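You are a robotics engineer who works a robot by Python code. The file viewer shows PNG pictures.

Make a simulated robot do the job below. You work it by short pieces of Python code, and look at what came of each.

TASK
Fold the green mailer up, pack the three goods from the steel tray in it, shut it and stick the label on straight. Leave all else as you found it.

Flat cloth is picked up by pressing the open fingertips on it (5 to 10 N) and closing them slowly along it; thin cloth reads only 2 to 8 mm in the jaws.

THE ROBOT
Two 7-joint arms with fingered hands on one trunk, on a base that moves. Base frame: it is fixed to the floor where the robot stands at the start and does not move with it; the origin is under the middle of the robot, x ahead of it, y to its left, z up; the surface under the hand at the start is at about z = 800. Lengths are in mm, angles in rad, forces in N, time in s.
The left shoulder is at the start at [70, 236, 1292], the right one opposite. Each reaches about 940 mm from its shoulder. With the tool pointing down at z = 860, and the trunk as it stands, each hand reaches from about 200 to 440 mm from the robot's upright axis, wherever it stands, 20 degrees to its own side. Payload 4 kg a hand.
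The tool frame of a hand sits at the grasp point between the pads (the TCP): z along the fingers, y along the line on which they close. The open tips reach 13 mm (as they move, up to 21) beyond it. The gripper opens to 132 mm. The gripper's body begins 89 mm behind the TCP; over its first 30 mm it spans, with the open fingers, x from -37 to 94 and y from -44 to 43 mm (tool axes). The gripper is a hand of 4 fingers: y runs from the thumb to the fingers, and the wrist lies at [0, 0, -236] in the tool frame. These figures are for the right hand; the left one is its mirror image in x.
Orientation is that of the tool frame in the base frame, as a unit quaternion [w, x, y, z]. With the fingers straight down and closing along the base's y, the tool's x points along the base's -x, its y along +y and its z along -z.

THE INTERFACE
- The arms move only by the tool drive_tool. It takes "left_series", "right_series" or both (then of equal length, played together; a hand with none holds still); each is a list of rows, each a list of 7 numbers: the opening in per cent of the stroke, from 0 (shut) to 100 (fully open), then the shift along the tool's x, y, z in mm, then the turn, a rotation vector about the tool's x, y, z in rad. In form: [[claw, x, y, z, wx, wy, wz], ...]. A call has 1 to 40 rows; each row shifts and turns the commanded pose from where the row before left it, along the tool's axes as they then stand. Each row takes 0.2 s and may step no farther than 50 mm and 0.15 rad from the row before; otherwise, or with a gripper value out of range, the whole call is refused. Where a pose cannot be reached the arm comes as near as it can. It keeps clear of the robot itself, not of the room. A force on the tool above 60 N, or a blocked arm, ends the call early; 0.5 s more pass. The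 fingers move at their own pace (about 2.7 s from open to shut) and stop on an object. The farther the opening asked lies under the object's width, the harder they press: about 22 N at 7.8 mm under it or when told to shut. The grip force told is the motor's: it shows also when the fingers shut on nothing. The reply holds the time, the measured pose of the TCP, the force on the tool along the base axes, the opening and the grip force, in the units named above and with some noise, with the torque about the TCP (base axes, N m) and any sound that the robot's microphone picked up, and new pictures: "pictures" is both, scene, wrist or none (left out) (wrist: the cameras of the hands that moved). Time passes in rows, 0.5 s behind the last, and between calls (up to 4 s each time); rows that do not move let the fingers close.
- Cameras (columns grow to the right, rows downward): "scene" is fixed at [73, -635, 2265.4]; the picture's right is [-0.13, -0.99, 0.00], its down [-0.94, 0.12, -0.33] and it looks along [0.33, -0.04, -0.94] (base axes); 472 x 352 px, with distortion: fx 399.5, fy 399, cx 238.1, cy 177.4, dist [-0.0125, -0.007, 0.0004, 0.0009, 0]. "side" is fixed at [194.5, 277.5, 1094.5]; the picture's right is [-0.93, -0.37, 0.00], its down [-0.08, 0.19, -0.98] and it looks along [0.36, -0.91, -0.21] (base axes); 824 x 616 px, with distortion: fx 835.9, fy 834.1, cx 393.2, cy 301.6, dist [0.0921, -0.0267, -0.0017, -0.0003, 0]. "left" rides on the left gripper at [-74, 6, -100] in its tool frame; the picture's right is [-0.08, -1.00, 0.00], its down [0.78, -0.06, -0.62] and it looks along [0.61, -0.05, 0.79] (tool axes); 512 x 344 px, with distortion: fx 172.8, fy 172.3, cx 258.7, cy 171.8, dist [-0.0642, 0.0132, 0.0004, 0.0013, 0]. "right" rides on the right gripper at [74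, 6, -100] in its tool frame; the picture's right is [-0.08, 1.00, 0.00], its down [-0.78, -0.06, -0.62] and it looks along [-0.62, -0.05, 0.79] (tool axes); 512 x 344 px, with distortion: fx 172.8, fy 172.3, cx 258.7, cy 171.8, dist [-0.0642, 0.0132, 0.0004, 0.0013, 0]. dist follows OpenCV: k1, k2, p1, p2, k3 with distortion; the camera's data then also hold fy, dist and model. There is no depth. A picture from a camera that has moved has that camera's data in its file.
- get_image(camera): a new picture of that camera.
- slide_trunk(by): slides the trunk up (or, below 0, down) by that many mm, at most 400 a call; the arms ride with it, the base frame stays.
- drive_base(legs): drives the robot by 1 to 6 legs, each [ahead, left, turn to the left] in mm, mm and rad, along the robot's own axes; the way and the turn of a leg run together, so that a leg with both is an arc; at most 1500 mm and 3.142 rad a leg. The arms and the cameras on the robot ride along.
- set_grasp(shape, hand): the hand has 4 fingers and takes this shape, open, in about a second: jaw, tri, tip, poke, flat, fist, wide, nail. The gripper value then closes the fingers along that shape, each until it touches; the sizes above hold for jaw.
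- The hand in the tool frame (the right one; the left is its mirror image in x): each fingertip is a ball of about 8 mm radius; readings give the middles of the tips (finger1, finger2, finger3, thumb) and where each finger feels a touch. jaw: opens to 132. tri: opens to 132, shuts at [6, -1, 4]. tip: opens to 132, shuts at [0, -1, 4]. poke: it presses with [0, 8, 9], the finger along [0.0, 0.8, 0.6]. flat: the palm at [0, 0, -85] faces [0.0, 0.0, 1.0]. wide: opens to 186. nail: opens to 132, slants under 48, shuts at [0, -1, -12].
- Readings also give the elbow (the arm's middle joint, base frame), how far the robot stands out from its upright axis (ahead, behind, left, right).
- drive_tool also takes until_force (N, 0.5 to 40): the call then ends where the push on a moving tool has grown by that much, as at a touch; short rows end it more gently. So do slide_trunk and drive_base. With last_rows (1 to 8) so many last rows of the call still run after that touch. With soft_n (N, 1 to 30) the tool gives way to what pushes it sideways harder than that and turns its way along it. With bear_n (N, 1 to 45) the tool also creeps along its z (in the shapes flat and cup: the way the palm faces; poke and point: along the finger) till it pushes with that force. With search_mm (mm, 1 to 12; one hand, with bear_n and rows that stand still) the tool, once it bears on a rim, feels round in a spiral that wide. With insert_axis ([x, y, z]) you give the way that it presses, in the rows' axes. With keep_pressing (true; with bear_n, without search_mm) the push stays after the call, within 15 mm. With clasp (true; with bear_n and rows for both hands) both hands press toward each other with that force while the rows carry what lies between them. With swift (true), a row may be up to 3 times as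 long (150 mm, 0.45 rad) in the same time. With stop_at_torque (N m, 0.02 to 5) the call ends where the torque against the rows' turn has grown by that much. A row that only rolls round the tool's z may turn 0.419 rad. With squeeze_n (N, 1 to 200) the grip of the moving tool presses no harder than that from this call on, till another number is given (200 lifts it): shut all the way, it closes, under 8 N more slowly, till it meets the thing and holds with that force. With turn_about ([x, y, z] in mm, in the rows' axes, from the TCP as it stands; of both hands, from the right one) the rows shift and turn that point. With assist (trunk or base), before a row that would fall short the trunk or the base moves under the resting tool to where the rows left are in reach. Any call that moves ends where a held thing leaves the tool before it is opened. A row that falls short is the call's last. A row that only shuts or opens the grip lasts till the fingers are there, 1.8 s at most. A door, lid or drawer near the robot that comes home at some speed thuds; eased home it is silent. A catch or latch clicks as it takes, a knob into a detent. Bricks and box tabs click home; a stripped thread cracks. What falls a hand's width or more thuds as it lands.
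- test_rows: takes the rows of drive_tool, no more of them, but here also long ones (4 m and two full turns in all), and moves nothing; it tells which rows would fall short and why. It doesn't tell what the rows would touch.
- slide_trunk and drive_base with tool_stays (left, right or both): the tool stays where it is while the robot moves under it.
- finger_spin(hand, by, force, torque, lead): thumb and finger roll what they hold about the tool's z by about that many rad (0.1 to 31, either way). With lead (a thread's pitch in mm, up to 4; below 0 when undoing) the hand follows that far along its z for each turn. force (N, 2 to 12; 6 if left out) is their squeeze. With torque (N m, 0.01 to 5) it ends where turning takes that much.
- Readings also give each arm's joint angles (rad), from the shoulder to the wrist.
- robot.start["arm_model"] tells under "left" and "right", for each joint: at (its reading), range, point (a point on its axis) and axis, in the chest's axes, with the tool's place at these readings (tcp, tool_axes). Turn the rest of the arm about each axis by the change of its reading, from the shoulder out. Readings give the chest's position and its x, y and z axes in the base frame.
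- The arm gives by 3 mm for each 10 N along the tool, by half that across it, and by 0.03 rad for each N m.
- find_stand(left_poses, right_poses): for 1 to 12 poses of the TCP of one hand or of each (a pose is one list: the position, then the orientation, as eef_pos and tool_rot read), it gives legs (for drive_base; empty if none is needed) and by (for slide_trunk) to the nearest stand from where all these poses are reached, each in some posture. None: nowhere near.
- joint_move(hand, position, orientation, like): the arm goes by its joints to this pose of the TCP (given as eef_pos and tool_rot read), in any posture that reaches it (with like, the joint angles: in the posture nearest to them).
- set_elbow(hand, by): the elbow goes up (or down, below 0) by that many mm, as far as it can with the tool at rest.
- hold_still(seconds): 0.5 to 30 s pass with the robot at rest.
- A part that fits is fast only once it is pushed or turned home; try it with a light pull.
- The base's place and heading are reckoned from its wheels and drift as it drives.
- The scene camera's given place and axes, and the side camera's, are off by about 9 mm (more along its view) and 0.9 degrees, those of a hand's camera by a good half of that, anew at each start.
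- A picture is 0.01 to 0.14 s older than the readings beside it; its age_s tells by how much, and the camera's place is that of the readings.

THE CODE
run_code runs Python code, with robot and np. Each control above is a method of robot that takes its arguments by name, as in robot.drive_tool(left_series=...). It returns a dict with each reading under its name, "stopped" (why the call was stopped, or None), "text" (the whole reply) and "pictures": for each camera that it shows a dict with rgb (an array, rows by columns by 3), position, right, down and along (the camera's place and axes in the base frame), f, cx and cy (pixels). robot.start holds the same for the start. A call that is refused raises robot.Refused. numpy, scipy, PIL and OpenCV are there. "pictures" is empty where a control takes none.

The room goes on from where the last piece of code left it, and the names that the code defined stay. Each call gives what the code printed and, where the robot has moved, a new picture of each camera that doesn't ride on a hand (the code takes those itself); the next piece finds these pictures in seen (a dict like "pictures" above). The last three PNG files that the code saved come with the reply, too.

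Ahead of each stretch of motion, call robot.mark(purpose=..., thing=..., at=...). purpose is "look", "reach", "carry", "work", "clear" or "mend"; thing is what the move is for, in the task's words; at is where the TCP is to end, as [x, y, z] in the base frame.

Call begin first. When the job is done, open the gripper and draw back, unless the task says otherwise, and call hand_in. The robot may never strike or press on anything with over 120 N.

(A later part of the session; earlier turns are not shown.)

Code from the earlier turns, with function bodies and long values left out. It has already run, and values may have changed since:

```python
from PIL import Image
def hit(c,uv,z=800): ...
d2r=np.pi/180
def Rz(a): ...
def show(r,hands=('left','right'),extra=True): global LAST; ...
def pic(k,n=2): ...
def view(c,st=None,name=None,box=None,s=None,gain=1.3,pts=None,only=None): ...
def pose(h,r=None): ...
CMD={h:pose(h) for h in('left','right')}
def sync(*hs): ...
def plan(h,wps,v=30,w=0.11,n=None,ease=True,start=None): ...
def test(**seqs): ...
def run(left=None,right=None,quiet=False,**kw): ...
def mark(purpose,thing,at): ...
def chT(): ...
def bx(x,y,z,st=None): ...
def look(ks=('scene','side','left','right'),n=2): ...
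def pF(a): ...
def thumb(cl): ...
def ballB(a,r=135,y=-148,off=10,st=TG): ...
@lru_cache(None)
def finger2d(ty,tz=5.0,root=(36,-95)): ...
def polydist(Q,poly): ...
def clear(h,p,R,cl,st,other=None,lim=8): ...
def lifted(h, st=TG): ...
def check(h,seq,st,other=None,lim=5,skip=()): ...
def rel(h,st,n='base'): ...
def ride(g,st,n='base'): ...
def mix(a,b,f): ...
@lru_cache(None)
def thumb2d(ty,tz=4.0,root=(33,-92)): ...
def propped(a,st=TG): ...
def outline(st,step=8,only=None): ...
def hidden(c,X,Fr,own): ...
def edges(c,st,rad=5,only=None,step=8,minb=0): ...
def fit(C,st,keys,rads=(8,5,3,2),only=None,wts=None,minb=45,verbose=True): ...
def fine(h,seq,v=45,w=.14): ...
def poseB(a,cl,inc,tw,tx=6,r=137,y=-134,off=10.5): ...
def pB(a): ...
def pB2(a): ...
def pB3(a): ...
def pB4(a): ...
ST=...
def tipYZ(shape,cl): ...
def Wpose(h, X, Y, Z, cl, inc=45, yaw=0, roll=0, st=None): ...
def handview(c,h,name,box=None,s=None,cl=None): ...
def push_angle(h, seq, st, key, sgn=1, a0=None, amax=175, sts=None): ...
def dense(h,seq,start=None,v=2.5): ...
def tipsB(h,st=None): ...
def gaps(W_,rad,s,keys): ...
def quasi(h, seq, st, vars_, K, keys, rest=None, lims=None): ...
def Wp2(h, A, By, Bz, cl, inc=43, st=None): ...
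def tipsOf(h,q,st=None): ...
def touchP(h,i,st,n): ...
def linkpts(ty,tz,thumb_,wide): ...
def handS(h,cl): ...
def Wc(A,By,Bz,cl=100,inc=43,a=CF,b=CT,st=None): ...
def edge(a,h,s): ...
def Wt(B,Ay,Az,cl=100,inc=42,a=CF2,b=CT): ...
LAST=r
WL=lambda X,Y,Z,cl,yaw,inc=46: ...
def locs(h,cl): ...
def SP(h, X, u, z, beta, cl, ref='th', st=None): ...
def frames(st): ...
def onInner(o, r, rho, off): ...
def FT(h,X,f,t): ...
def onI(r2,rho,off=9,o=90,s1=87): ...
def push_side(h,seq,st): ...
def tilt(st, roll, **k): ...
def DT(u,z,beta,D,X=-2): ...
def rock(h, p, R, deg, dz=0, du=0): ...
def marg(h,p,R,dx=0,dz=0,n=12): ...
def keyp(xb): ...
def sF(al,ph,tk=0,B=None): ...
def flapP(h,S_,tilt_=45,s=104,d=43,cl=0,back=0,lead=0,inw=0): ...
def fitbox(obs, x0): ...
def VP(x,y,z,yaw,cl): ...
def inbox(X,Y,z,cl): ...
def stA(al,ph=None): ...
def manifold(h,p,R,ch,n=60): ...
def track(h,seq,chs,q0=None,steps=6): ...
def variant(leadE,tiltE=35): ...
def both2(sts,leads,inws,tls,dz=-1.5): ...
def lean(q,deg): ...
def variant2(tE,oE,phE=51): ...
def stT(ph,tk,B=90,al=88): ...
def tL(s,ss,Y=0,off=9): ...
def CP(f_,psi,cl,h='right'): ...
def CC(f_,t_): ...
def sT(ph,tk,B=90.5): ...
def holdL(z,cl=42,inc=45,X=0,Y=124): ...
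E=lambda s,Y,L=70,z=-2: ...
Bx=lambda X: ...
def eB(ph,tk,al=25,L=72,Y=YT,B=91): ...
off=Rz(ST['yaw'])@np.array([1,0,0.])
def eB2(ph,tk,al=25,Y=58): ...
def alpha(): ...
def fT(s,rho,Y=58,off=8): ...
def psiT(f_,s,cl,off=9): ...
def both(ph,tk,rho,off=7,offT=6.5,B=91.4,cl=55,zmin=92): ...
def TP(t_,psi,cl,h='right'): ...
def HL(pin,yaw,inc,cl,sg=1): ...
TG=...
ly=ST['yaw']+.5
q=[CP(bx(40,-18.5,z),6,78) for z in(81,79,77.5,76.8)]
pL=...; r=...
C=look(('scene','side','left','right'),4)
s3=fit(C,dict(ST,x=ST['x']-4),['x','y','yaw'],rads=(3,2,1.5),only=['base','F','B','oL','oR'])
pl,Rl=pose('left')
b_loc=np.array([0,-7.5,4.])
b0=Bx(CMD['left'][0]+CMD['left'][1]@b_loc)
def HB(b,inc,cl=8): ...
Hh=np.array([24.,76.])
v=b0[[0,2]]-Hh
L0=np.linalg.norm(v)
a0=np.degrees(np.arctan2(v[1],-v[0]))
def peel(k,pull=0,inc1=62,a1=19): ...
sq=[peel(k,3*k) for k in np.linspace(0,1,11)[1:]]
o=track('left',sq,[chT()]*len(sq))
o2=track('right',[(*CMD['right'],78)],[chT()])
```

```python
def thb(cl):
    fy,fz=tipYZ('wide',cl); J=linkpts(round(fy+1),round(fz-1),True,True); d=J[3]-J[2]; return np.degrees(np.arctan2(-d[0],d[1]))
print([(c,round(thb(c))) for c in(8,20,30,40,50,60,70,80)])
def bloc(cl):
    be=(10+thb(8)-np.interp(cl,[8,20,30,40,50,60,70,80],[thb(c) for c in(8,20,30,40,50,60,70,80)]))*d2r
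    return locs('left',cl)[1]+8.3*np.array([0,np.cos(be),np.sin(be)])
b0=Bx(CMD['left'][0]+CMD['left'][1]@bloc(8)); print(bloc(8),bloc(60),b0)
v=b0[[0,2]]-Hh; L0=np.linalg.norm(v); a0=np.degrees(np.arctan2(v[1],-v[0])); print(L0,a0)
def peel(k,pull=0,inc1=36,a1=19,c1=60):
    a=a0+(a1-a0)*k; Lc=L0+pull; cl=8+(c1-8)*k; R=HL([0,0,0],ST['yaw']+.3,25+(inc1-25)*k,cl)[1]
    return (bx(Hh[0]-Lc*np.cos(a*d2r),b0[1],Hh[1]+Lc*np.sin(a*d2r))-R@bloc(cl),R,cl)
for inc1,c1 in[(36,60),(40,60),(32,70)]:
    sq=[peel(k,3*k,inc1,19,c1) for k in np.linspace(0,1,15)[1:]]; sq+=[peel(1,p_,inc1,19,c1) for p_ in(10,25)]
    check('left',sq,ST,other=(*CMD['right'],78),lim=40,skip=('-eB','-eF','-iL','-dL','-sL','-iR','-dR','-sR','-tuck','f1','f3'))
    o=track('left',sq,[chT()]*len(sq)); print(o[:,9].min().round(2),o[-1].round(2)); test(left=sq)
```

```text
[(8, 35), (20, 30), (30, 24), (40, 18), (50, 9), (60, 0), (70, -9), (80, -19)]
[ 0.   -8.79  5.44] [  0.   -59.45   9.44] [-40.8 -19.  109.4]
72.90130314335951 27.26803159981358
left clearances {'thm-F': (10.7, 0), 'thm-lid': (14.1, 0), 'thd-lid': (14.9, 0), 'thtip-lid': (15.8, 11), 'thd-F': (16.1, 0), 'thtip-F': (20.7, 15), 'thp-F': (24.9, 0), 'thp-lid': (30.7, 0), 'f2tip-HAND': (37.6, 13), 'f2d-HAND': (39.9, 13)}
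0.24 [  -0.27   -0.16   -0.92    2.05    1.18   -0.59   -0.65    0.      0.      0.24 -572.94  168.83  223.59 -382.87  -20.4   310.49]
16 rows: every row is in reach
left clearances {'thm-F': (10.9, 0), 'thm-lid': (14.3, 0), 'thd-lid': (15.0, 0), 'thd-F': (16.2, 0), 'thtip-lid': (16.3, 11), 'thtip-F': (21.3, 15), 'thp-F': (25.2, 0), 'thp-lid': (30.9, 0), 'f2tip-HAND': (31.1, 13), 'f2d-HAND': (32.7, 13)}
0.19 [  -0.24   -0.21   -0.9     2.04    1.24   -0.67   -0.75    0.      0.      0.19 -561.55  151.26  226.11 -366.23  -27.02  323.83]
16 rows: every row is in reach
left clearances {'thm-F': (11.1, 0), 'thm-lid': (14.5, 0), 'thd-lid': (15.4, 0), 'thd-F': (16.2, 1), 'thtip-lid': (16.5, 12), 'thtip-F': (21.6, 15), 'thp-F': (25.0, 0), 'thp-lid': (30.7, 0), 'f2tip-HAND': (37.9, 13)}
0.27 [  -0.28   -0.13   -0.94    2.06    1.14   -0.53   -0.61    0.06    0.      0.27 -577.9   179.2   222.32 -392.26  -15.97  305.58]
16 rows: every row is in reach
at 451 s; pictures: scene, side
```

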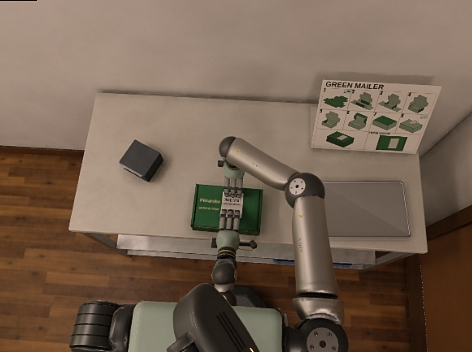

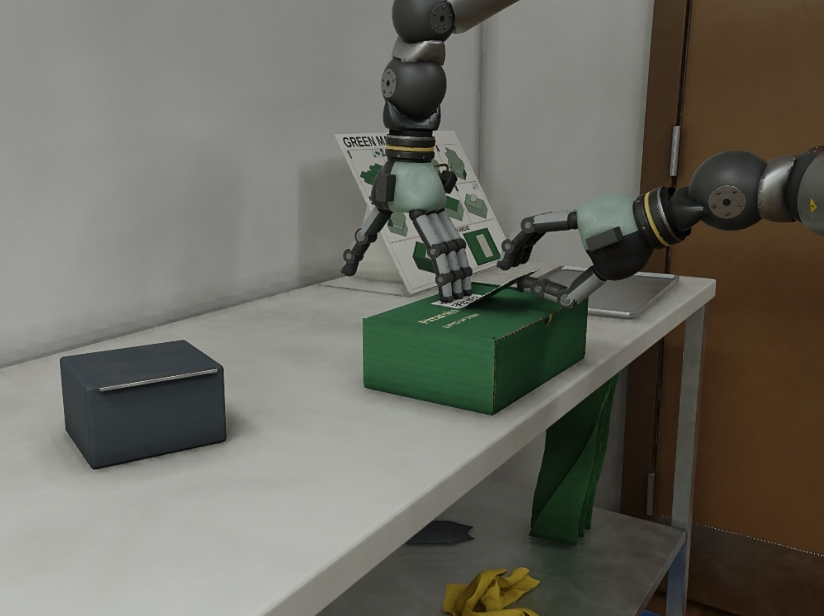

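```python
sync('right')
fr=Bx(CMD['right'][0]+CMD['right'][1]@locs('right',78)[0]); print(fr)
q=[CP(bx(43,-18.3,z),6,78) for z in(79.5,77.5,76)]
mark('work','label',q[-1][0]); r=run(right=q+[q[-1]])
if r['right_wrist_force'][2]>10:
    sq=[peel(k,2*k,36,18,62) for k in np.linspace(0,1,16)[1:]]
    mark('clear','label',sq[-1][0]); r=run(left=sq); show(r,('right',),False)
    C=look(('side','left','right'),3); print(tipsB('left'),tipsB('right'))
    TG=np.array([bx(58,-17+38.3,76.5),bx(58,-17-38.3,76.5),bx(-58,-17-38.3,74),bx(-58,-17+38.3,74)])
    view(C['left'],None,'a.png',box=(200,20,460,220),gain=1.3,pts=TG)
    view(C['side'],None,'b.png',box=(390,190,620,350),gain=1.4,pts=TG)
    view(C['right'],ST,'c.png',gain=1.2,box=(280,0,512,250),pts=TG,only=['lid'])
```

```text
[ 40.6 -18.6  83.9]
t 452.5 stopped: None
right B [47.1 -4.7 91.3] z [ 0.09  0.   -1.  ] y [-1.    0.03 -0.09] F [ 2.8 -1.3 13.5] open 145.5 grip 0.0 q [1.541, 0.01, -2.117, 1.075, -1.028, 0.143, -0.398]
  > left_touch: [-, -, -, [-0.1, -9.0, 6.5]]
  > right_touch: [[22.9, 84.2, 6.7], [0.4, 80.7, 7.7], [-22.2, 84.5, 6.8], -]
   err right [ 0.8 -0.6  6.1] 0.018
t 456.0 stopped: None
left B [-95.4  -0.5 153.5] z [ 0.81 -0.02 -0.59] y [ 0.59 -0.01  0.81] F [ 0.2  1.2 -0.1] open 100.3 grip 0.0 q [-0.155, -0.103, -0.955, 1.993, 1.223, -0.663, -0.569]
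  > left_touch: [-, -, -, [0.2, -59.6, 3.7]]
  > right_touch: [[22.9, 83.9, 8.2], [0.0, 82.0, 7.9], [-22.9, 82.5, 8.0], -]
   err left [ 0.1  0.1 -0.9] 0.004
t 456.0 stopped: None
right B [46.6 -4.6 89. ] z [ 0.08 -0.   -1.  ] y [-1.    0.03 -0.08] F [ 0.6 -0.8 14. ] open 143.9 grip 0.1 q [1.543, 0.007, -2.117, 1.072, -1.033, 0.147, -0.398]
[[ 21.8 -40.9 199.4]
 [ 21.3 -18.4 198.5]
 [ 20.8   4.7 199. ]
 [-55.5 -19.   97.2]] [[ 43.5 -42.2  79.8]
 [ 44.4 -18.7  80.5]
 [ 44.2   3.9  80.9]
 [204.9 -18.1  95.2]]
at 456 s; pictures: scene, side, a.png, b.png, c.png
```

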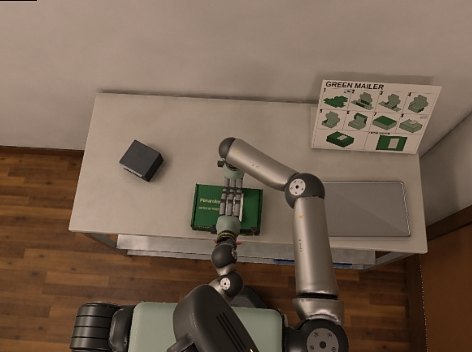

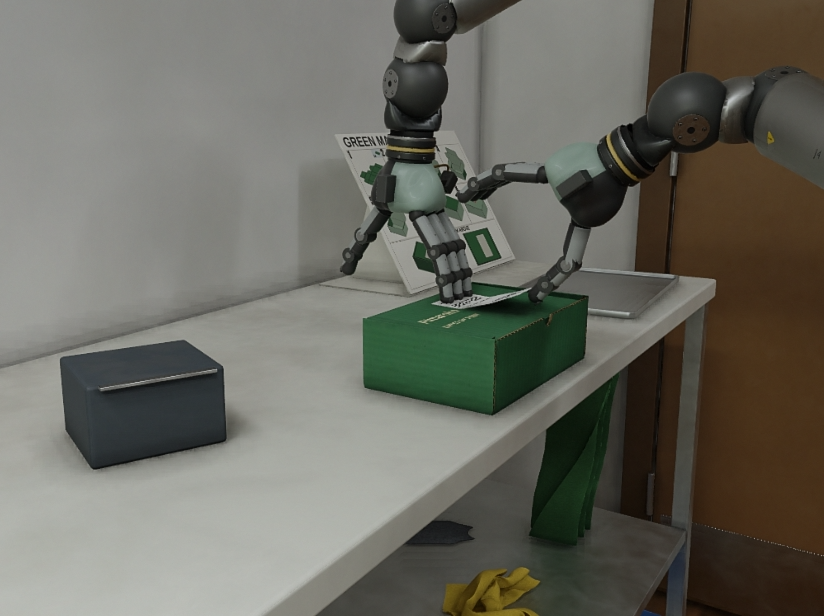

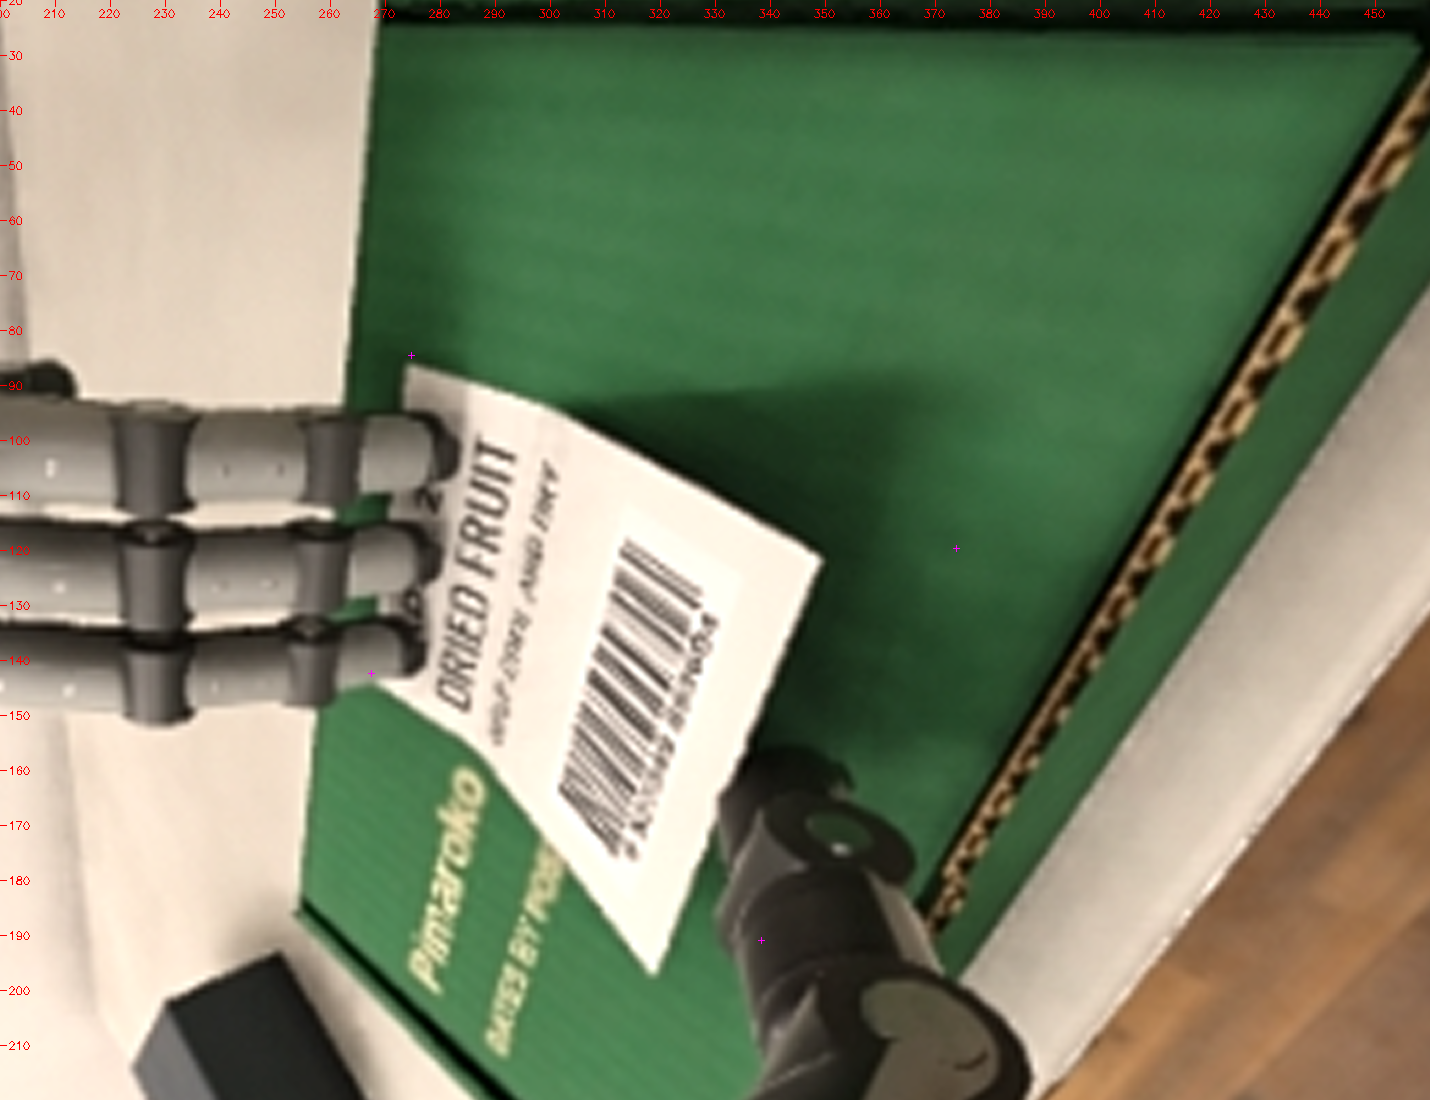

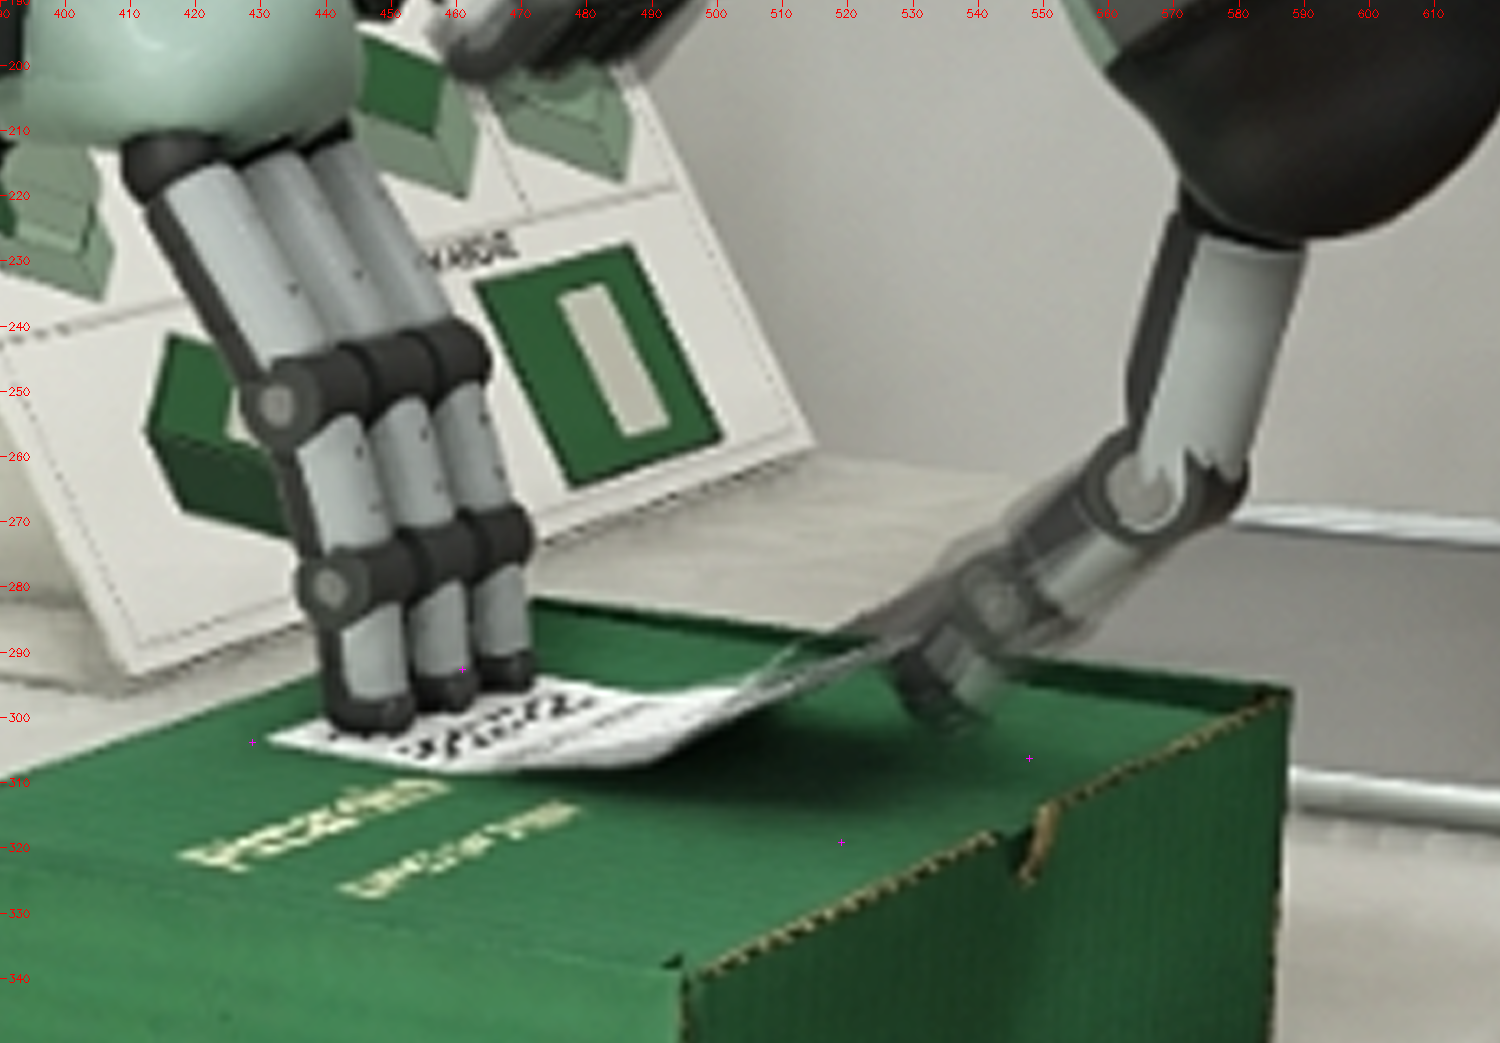

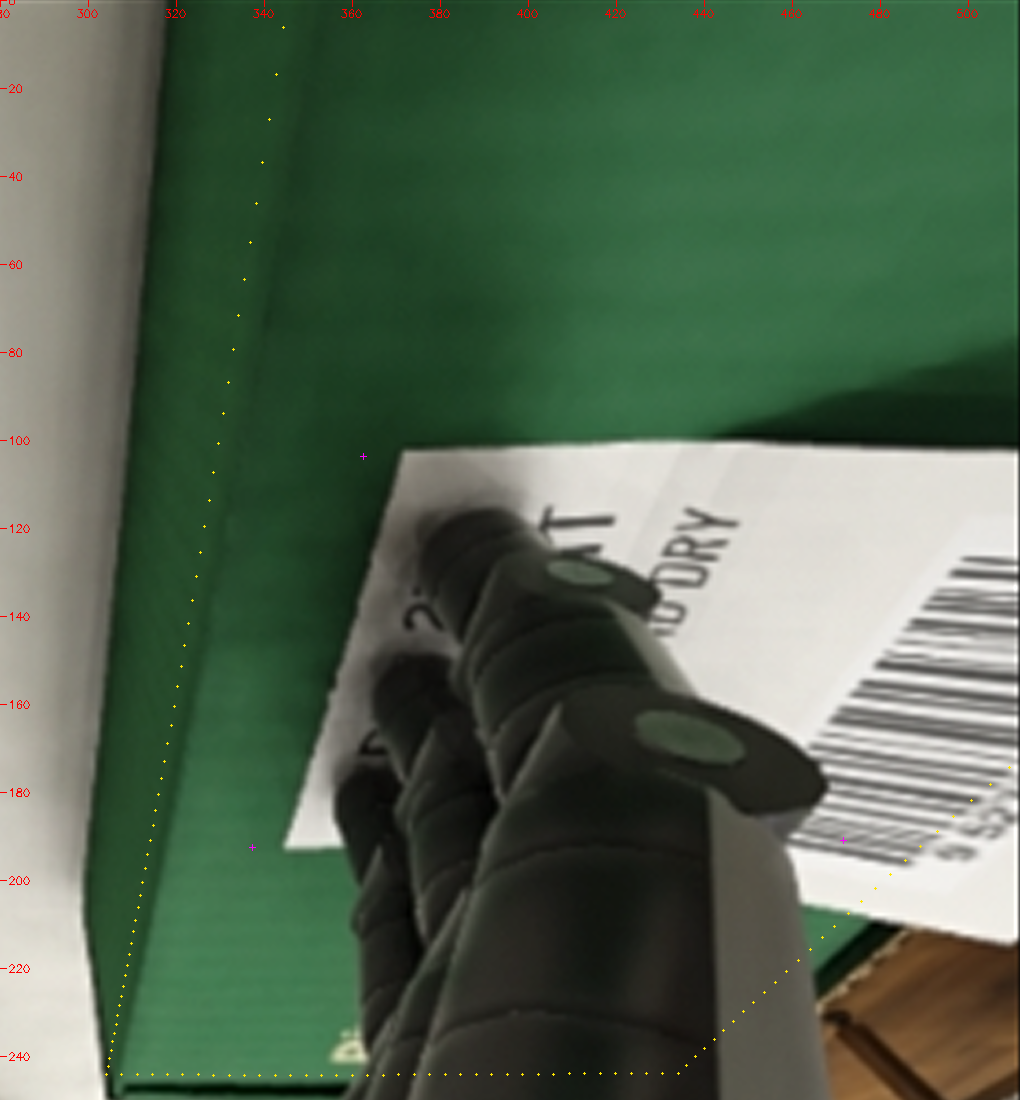

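```python
pl,Rl=CMD['left']
sq=[(pl+off*(-d)+[0,0,d*.2],Rl,62) for d in(2,4,6,8)]
r=run(left=sq); show(r,('right',),False)
C=look(('side','left','right'),3); print(tipsB('left'),tipsB('right'))
view(C['left'],None,'a.png',box=(200,20,460,220),gain=1.3,pts=TG)
view(C['side'],None,'b.png',box=(390,190,620,350),gain=1.4,pts=TG)
```

```text
t 457.4 stopped: None
left B [-103.2   -0.   156.6] z [ 0.81 -0.02 -0.59] y [ 0.59 -0.01  0.81] F [ 0.  -0.2 -0.3] open 115.8 grip 0.2 q [-0.171, -0.101, -0.967, 2.012, 1.241, -0.651, -0.586]
  > right_touch: [[23.7, 84.5, 7.8], [0.3, 81.9, 7.6], [-23.0, 82.2, 8.2], -]
   err left [0.3 0.4 0.6] 0.004
t 457.4 stopped: None
right B [46.7 -4.6 89.1] z [ 0.09 -0.   -1.  ] y [-1.    0.03 -0.09] F [ 1.1 -1.3 14.1] open 143.7 grip 0.1 q [1.543, 0.007, -2.117, 1.072, -1.033, 0.147, -0.398]
[[ 16.4 -40.8 205.1]
 [ 16.1 -17.6 207. ]
 [ 17.    4.3 207. ]
 [-62.7 -19.  100.1]] [[ 43.7 -42.2  79.8]
 [ 44.5 -18.7  80.4]
 [ 44.3   3.9  80.8]
 [205.  -18.1  95.4]]
at 457 s; pictures: scene, side, a.png, b.png
```

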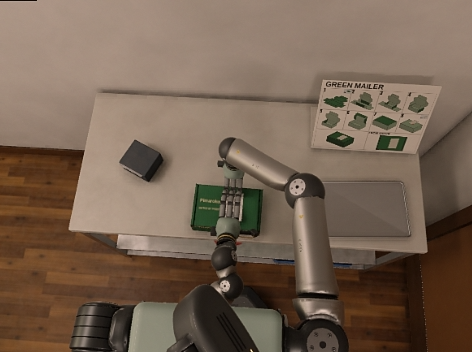

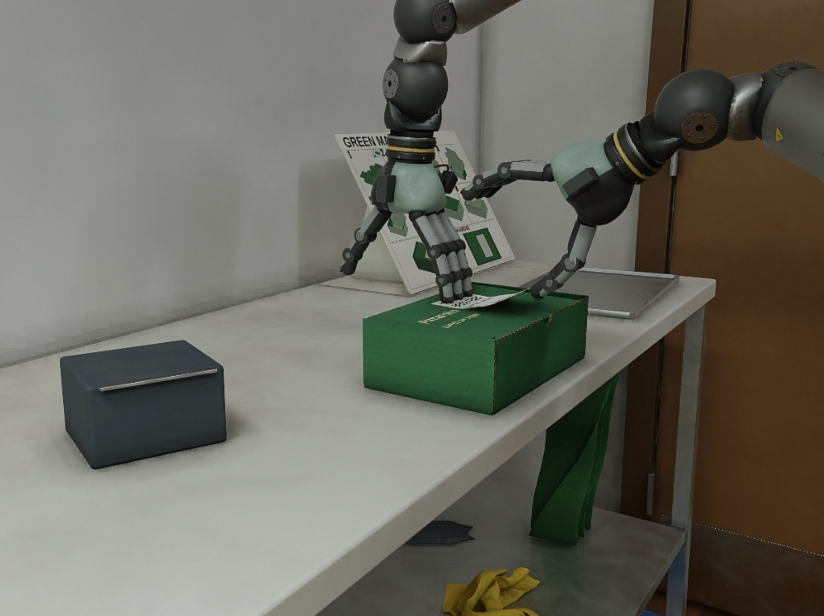

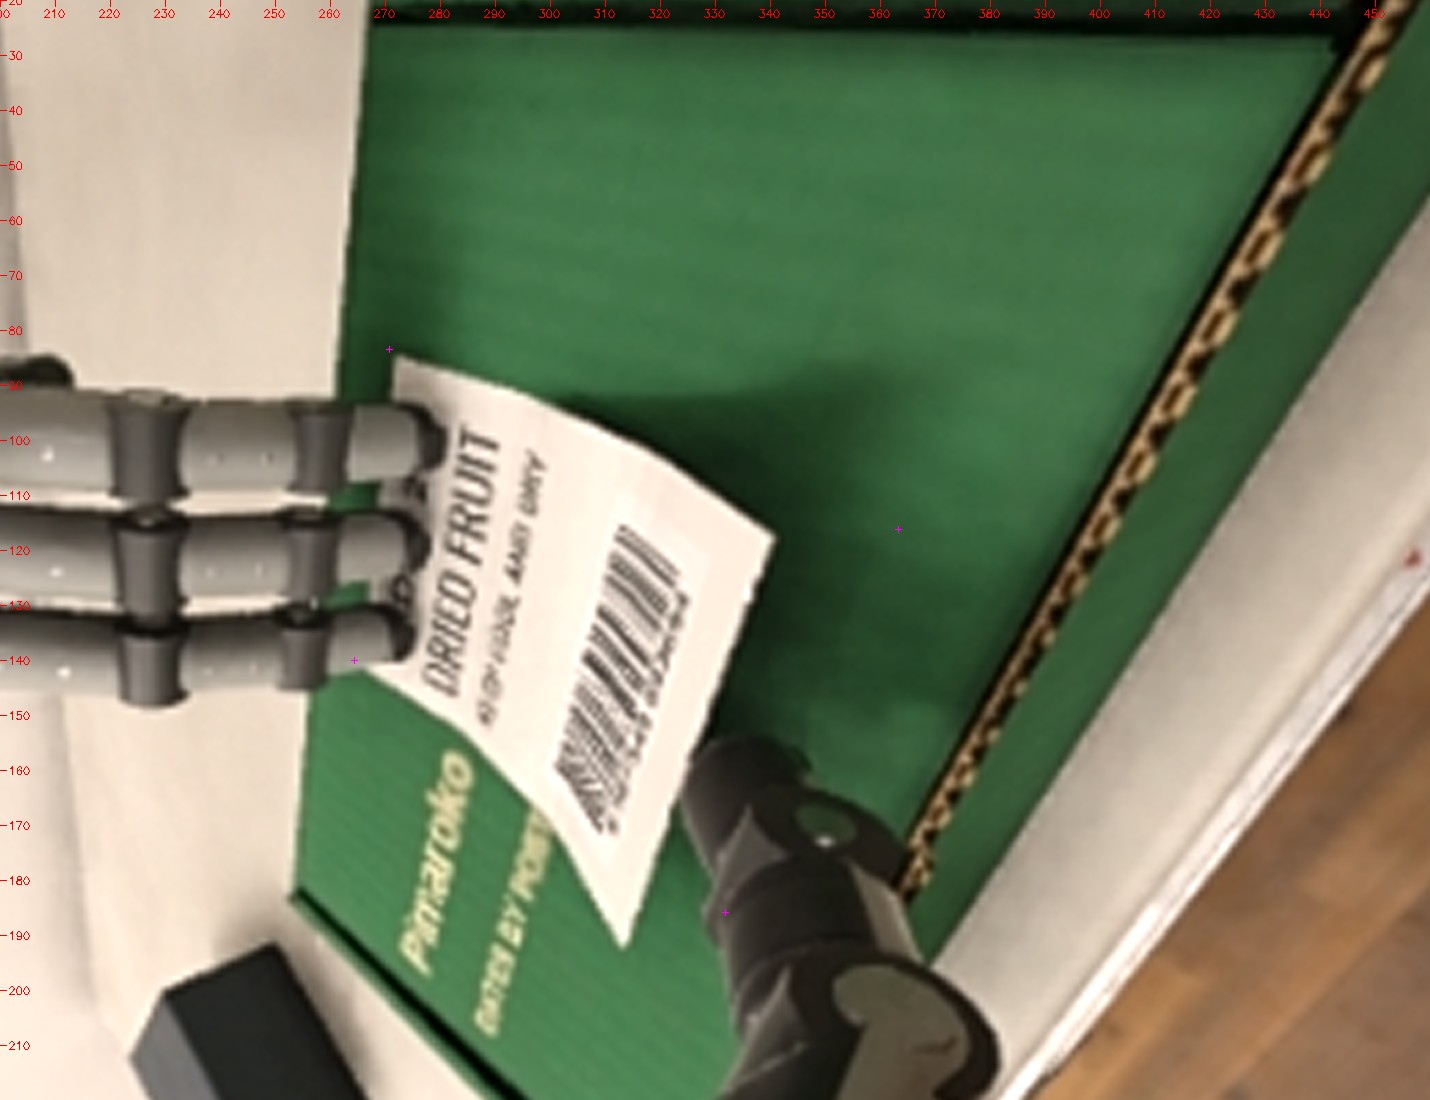

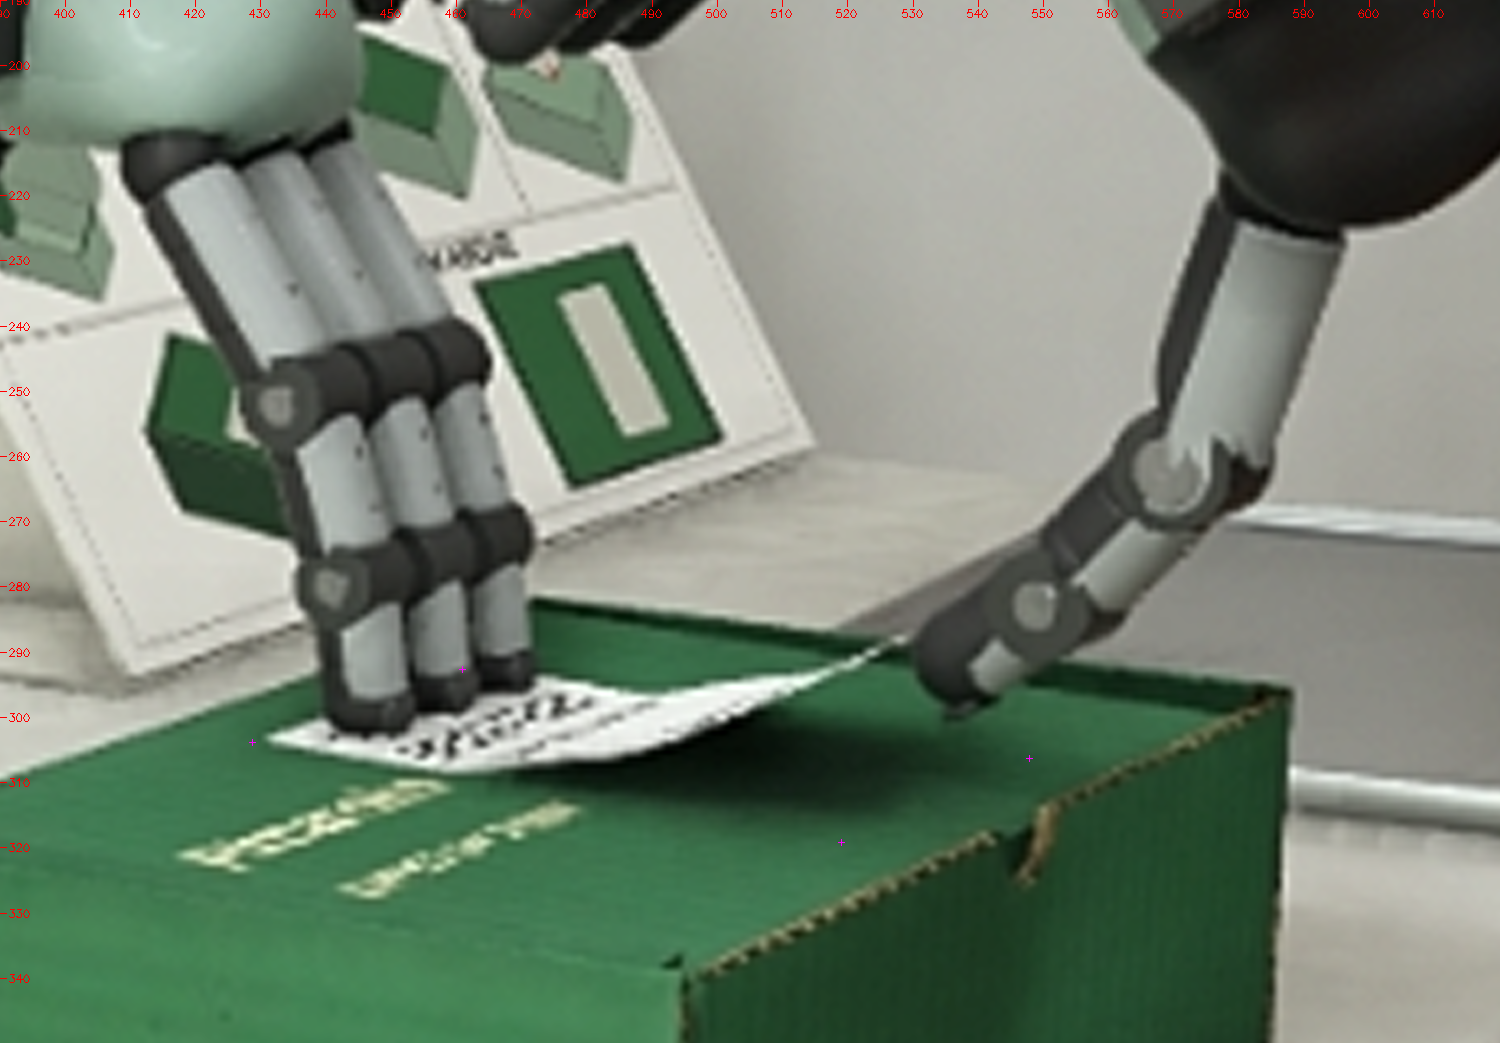

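```python
pl,Rl=CMD['left']
sq=[(pl+off*(-d)+[0,0,d*.1],Rl,62) for d in(2.5,5,7.5,10)]
r=run(left=sq); show(r,('right',),False)
C=look(('side','left','right'),3); print(tipsB('left'),tipsB('right'))
view(C['left'],None,'a.png',box=(200,20,460,220),gain=1.3,pts=TG)
view(C['side'],None,'b.png',box=(390,190,620,350),gain=1.4,pts=TG)
```

```text
t 458.8 stopped: None
left B [-115.1   -0.3  156. ] z [ 0.81 -0.02 -0.59] y [ 0.59 -0.01  0.81] F [ 0.5 -0.2  0.3] open 115.6 grip 0.0 q [-0.211, -0.103, -0.972, 2.033, 1.234, -0.623, -0.6]
  > right_touch: [[23.0, 82.0, 7.8], [-0.2, 80.7, 7.8], [-23.1, 82.6, 8.1], -]
   err left [-1.6 -0.1 -1. ] 0.004
t 458.8 stopped: None
right B [46.8 -4.7 89.1] z [ 0.09  0.   -1.  ] y [-1.    0.03 -0.09] F [ 1.6 -2.1 14.1] open 143.3 grip 0.0 q [1.541, 0.009, -2.117, 1.073, -1.03, 0.147, -0.398]
[[  4.5 -41.4 204.5]
 [  4.2 -18.2 206.4]
 [  5.1   3.7 206.4]
 [-74.6 -19.6  99.5]] [[ 43.8 -42.3  79.7]
 [ 44.6 -18.8  80.5]
 [ 44.4   3.8  81. ]
 [205.1 -18.2  95.4]]
at 459 s; pictures: scene, side, a.png, b.png
```

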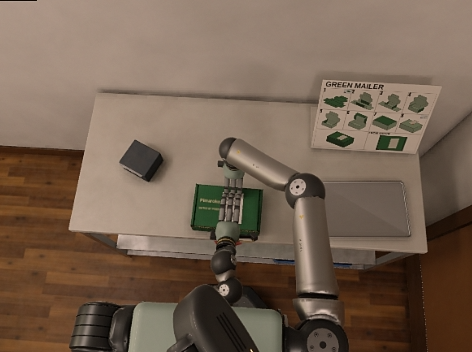

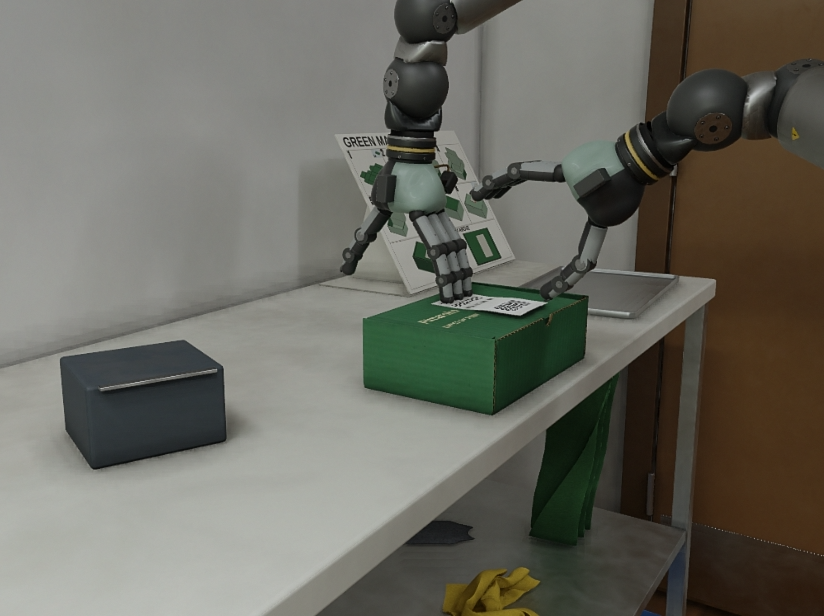

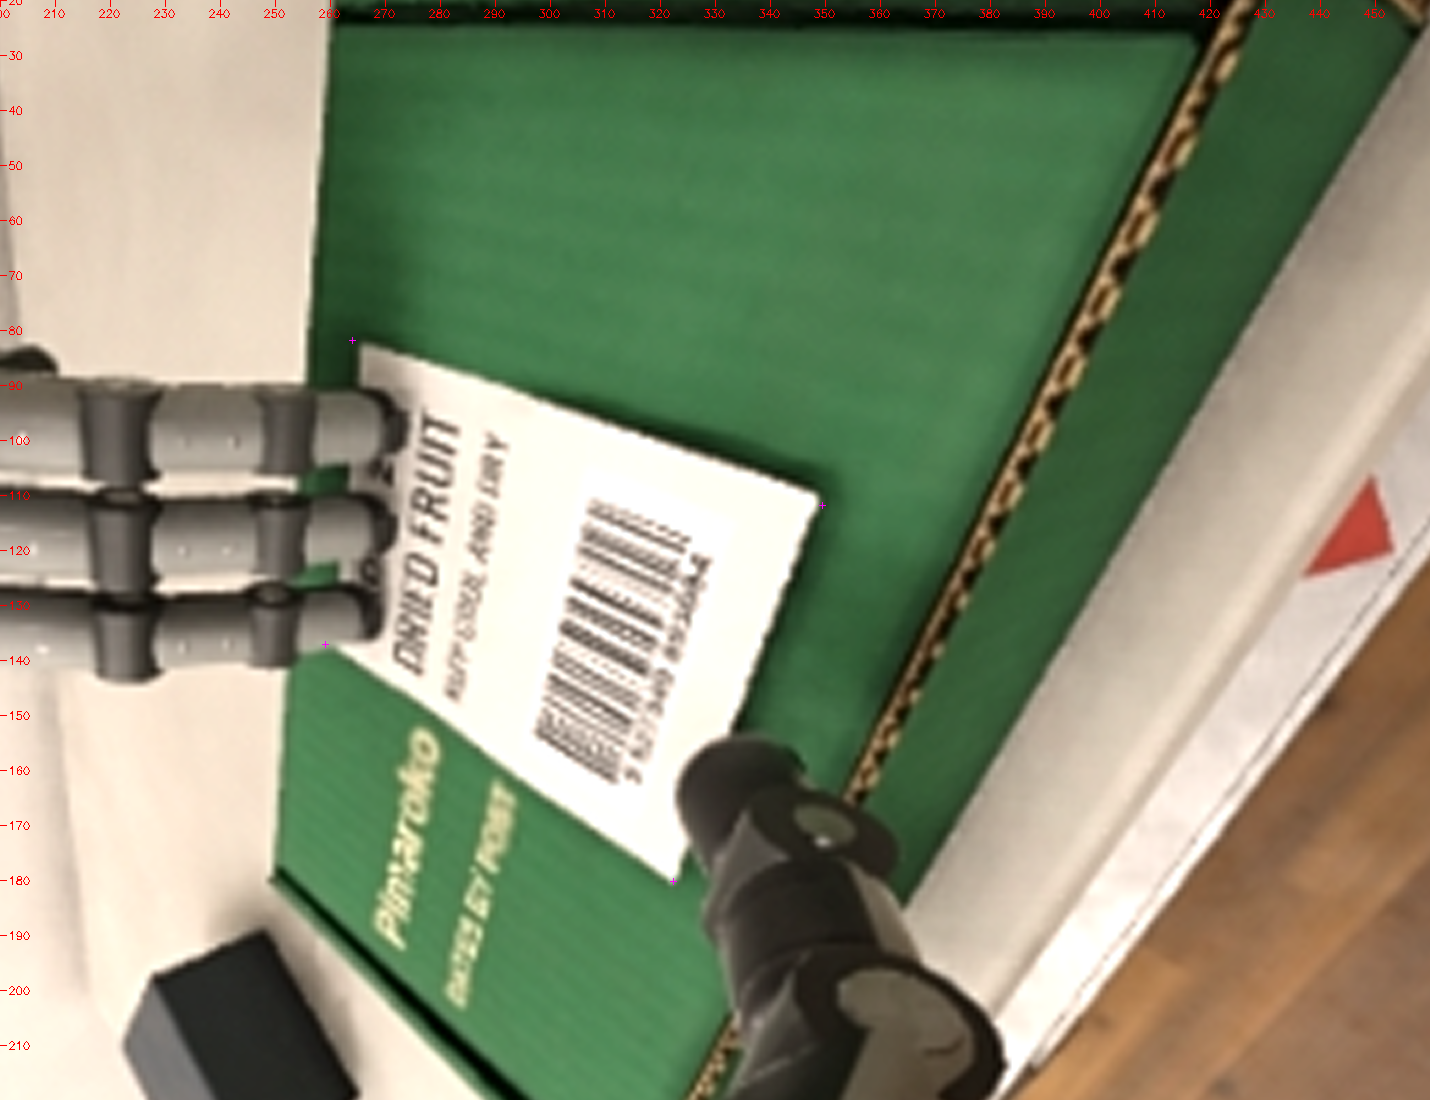

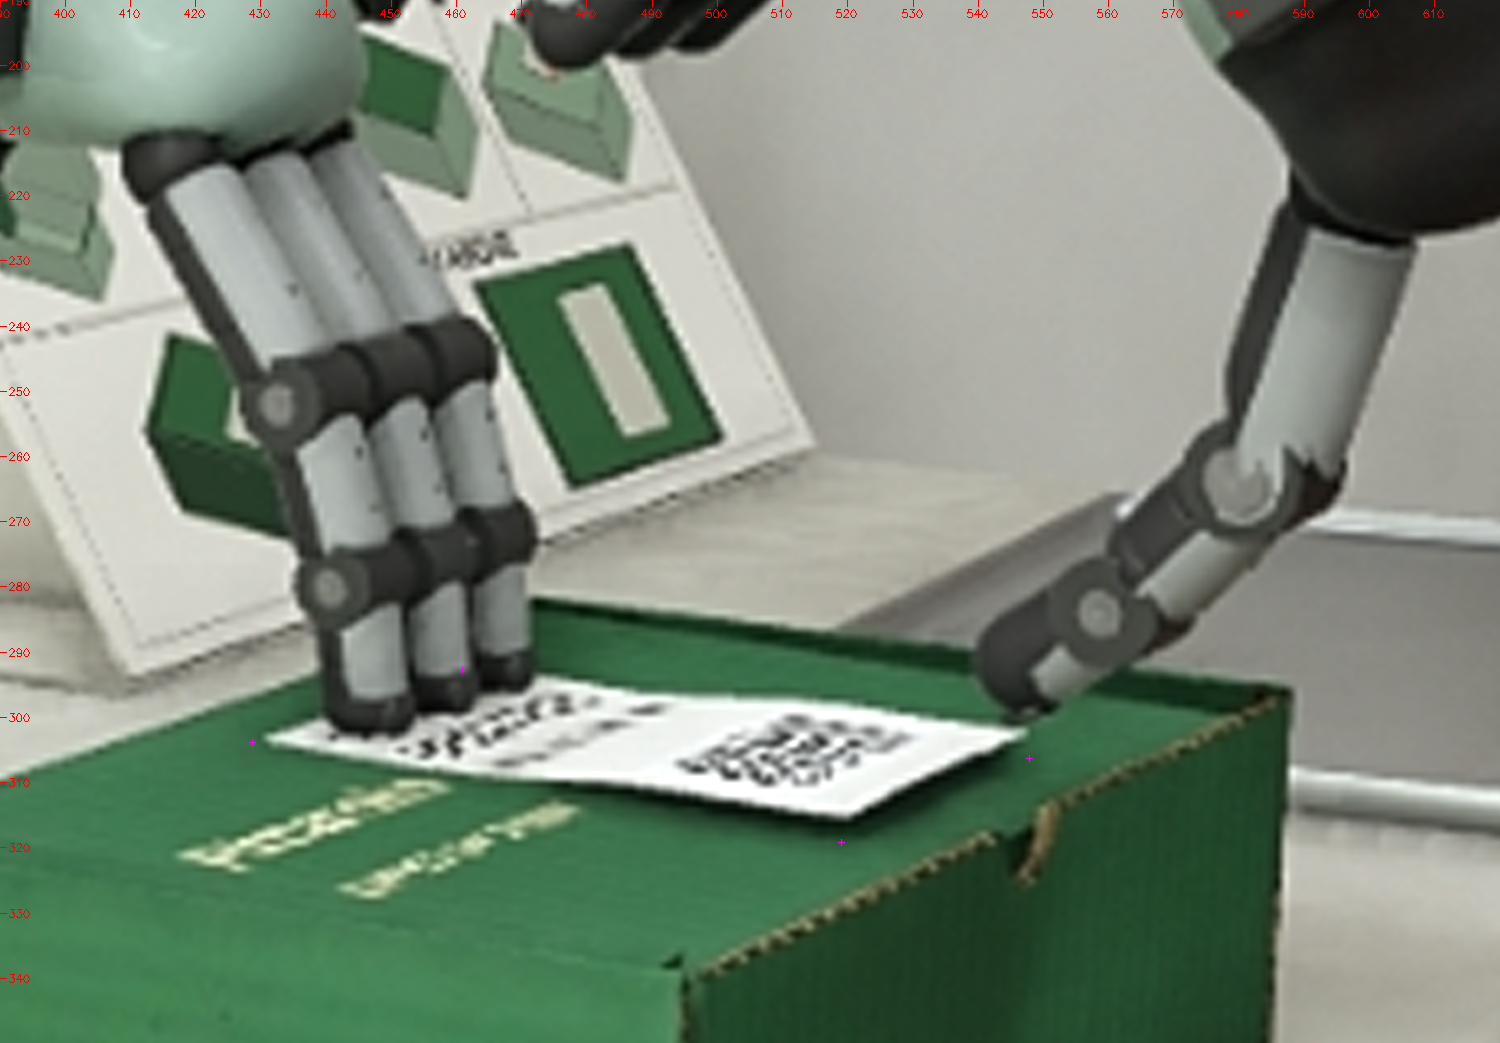

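```python
Rl=CMD['left'][1]
def TH(t_,R,cl): return (bx(*t_)-R@locs('left',cl)[1],R,cl)
Rh=HL([0,0,0],ST['yaw']-8,40,62)[1]
wp=[TH((-72,30,104),Rl,62),TH((-56,92,97),Rh,62),TH((-54,97,86),Rh,62)+(6,),TH((-54,97,76),Rh,62)+(3,)]
sq=plan('left',wp,v=22,ease=False)
check('left',sq[:-4],ST,other=(*CMD['right'],78),lim=30,skip=('-eB','-eF','-iL','-dL','-sL','-iR','-dR','-sR','-tuck'))
for Y in(-27,-7):
    check('right',[CP(bx(x,Y,82),6,78) for x in range(50,-60,-10)],ST,other=sq[-1],lim=40,skip=('-eB','-eF','-iL','-dL','-sL','-iR','-dR','-sR','-tuck','tip-lid','d-lid','-F','-B'))
if test(left=sq):
    mark('reach','mailer',sq[-1][0]); r=run(left=sq+[sq[-1]]); show(r,('right',),False); print(tipsB('left'))
```

```text
left clearances {'thtip-lid': (4.7, 6), 'thd-lid': (8.0, 6), 'thd-F': (16.2, 6), 'thtip-oL': (18.4, 6), 'thm-F': (18.9, 6), 'thtip-F': (19.2, 1), 'thd-oL': (19.5, 6), 'thm-lid': (21.2, 6), 'thm-oL': (25.9, 6)}
right clearances {'f1m-lid': (22.6, 0), 'f2m-lid': (22.6, 0), 'f3m-lid': (22.6, 0), 'box-HAND': (25.7, 10)}
right clearances {'box-HAND': (5.8, 10), 'palm-HAND': (21.7, 8), 'f1m-lid': (22.6, 0), 'f2m-lid': (22.6, 0), 'f3m-lid': (22.6, 0), 'f3p-HAND': (27.2, 6), 'wrist-HAND': (35.0, 10)}
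11 rows: every row is in reach
t 461.7 stopped: None
left B [-91.1 109.4 133.8] z [ 0.75 -0.12 -0.65] y [ 0.65 -0.1   0.76] F [-3.  -1.5 16.2] open 114.8 grip 0.0 q [-0.223, 0.278, -0.661, 2.204, 0.653, -0.993, -0.141]
  > left_touch: [-, -, -, [3.2, -68.6, 13.9]]
  > right_touch: [[22.5, 83.3, 8.2], [0.0, 83.1, 8.5], [-23.6, 81.8, 8.6], -]
   err left [-3.7 -0.   4.1] 0.016
t 461.7 stopped: None
right B [46.2 -4.6 89.4] z [ 0.09  0.   -1.  ] y [-1.    0.03 -0.09] F [ 1.8 -1.4 13.3] open 143.4 grip 0.1 q [1.539, 0.005, -2.119, 1.066, -1.03, 0.148, -0.401]
[[ 25.6  62.8 178.7]
 [ 28.7  85.8 180.5]
 [ 32.7 107.3 180.2]
 [-55.3  96.3  83. ]]
at 462 s; pictures: scene, side
```

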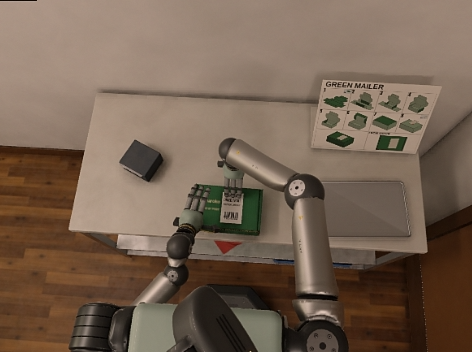

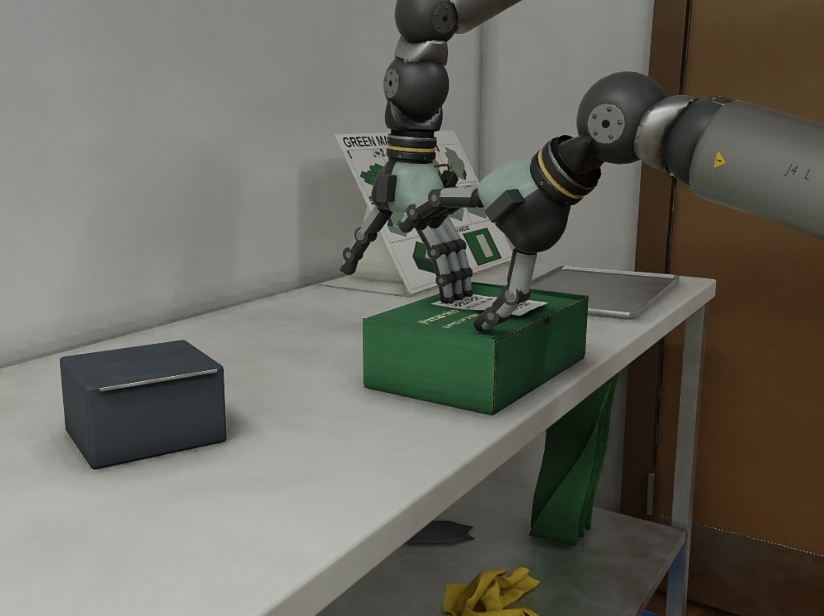

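```python
def labc():
    c=pic('left',3); return c
CL0=look(('side','left','right'),3)
sync('right'); p,R=CMD['right']; print(Bx(p+R@locs('right',78)[0]))
offb=Rz(ST['yaw'])[:,0]
sq=[(p-offb*d-[0,0,d*.02],R,78) for d in(3,6,10,14,18)]
mark('work','label',sq[-1][0]); r=run(right=sq,bear_n=10); show(r,('left',),False)
C=look(('side','left','right'),3); print(tipsB('right'))
a=view(CL0['side'],None,None,box=(420,270,600,345),s=7,gain=1.4,pts=TG); b=view(C['side'],None,None,box=(420,270,600,345),s=7,gain=1.4,pts=TG)
Image.fromarray(np.r_[a,b]).save('a.png')
view(C['right'],ST,'c.png',gain=1.2,box=(260,0,512,250),pts=TG,only=['lid'])
```

```text
[ 42.9 -19.   81.7]
t 463.2 stopped: None
right B [30.7 -2.8 92.6] z [ 0.1  -0.   -0.99] y [-0.99  0.03 -0.1 ] F [ 3.5 -0.8 10.9] open 142.8 grip 0.1 q [1.55, 0.042, -2.1, 1.175, -1.035, 0.084, -0.347]
  > left_touch: [-, -, -, [4.2, -71.6, 13.3]]
  > right_touch: [[23.4, 81.9, 8.8], [0.0, 82.3, 8.1], [-22.8, 80.8, 7.9], -]
   err right [2.5 1.3 3.6] 0.01
t 463.2 stopped: None
left B [-88.4 108.8 136.9] z [ 0.75 -0.12 -0.65] y [ 0.64 -0.1   0.76] F [ 0.1 -1.2 17.5] open 115.4 grip 0.0 q [-0.222, 0.278, -0.661, 2.208, 0.654, -0.99, -0.143]
[[ 27.7 -40.7  82.3]
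 [ 28.5 -17.2  83.1]
 [ 28.4   5.4  83.5]
 [188.9 -16.9  99.8]]
at 463 s; pictures: scene, side, a.png, c.png
```

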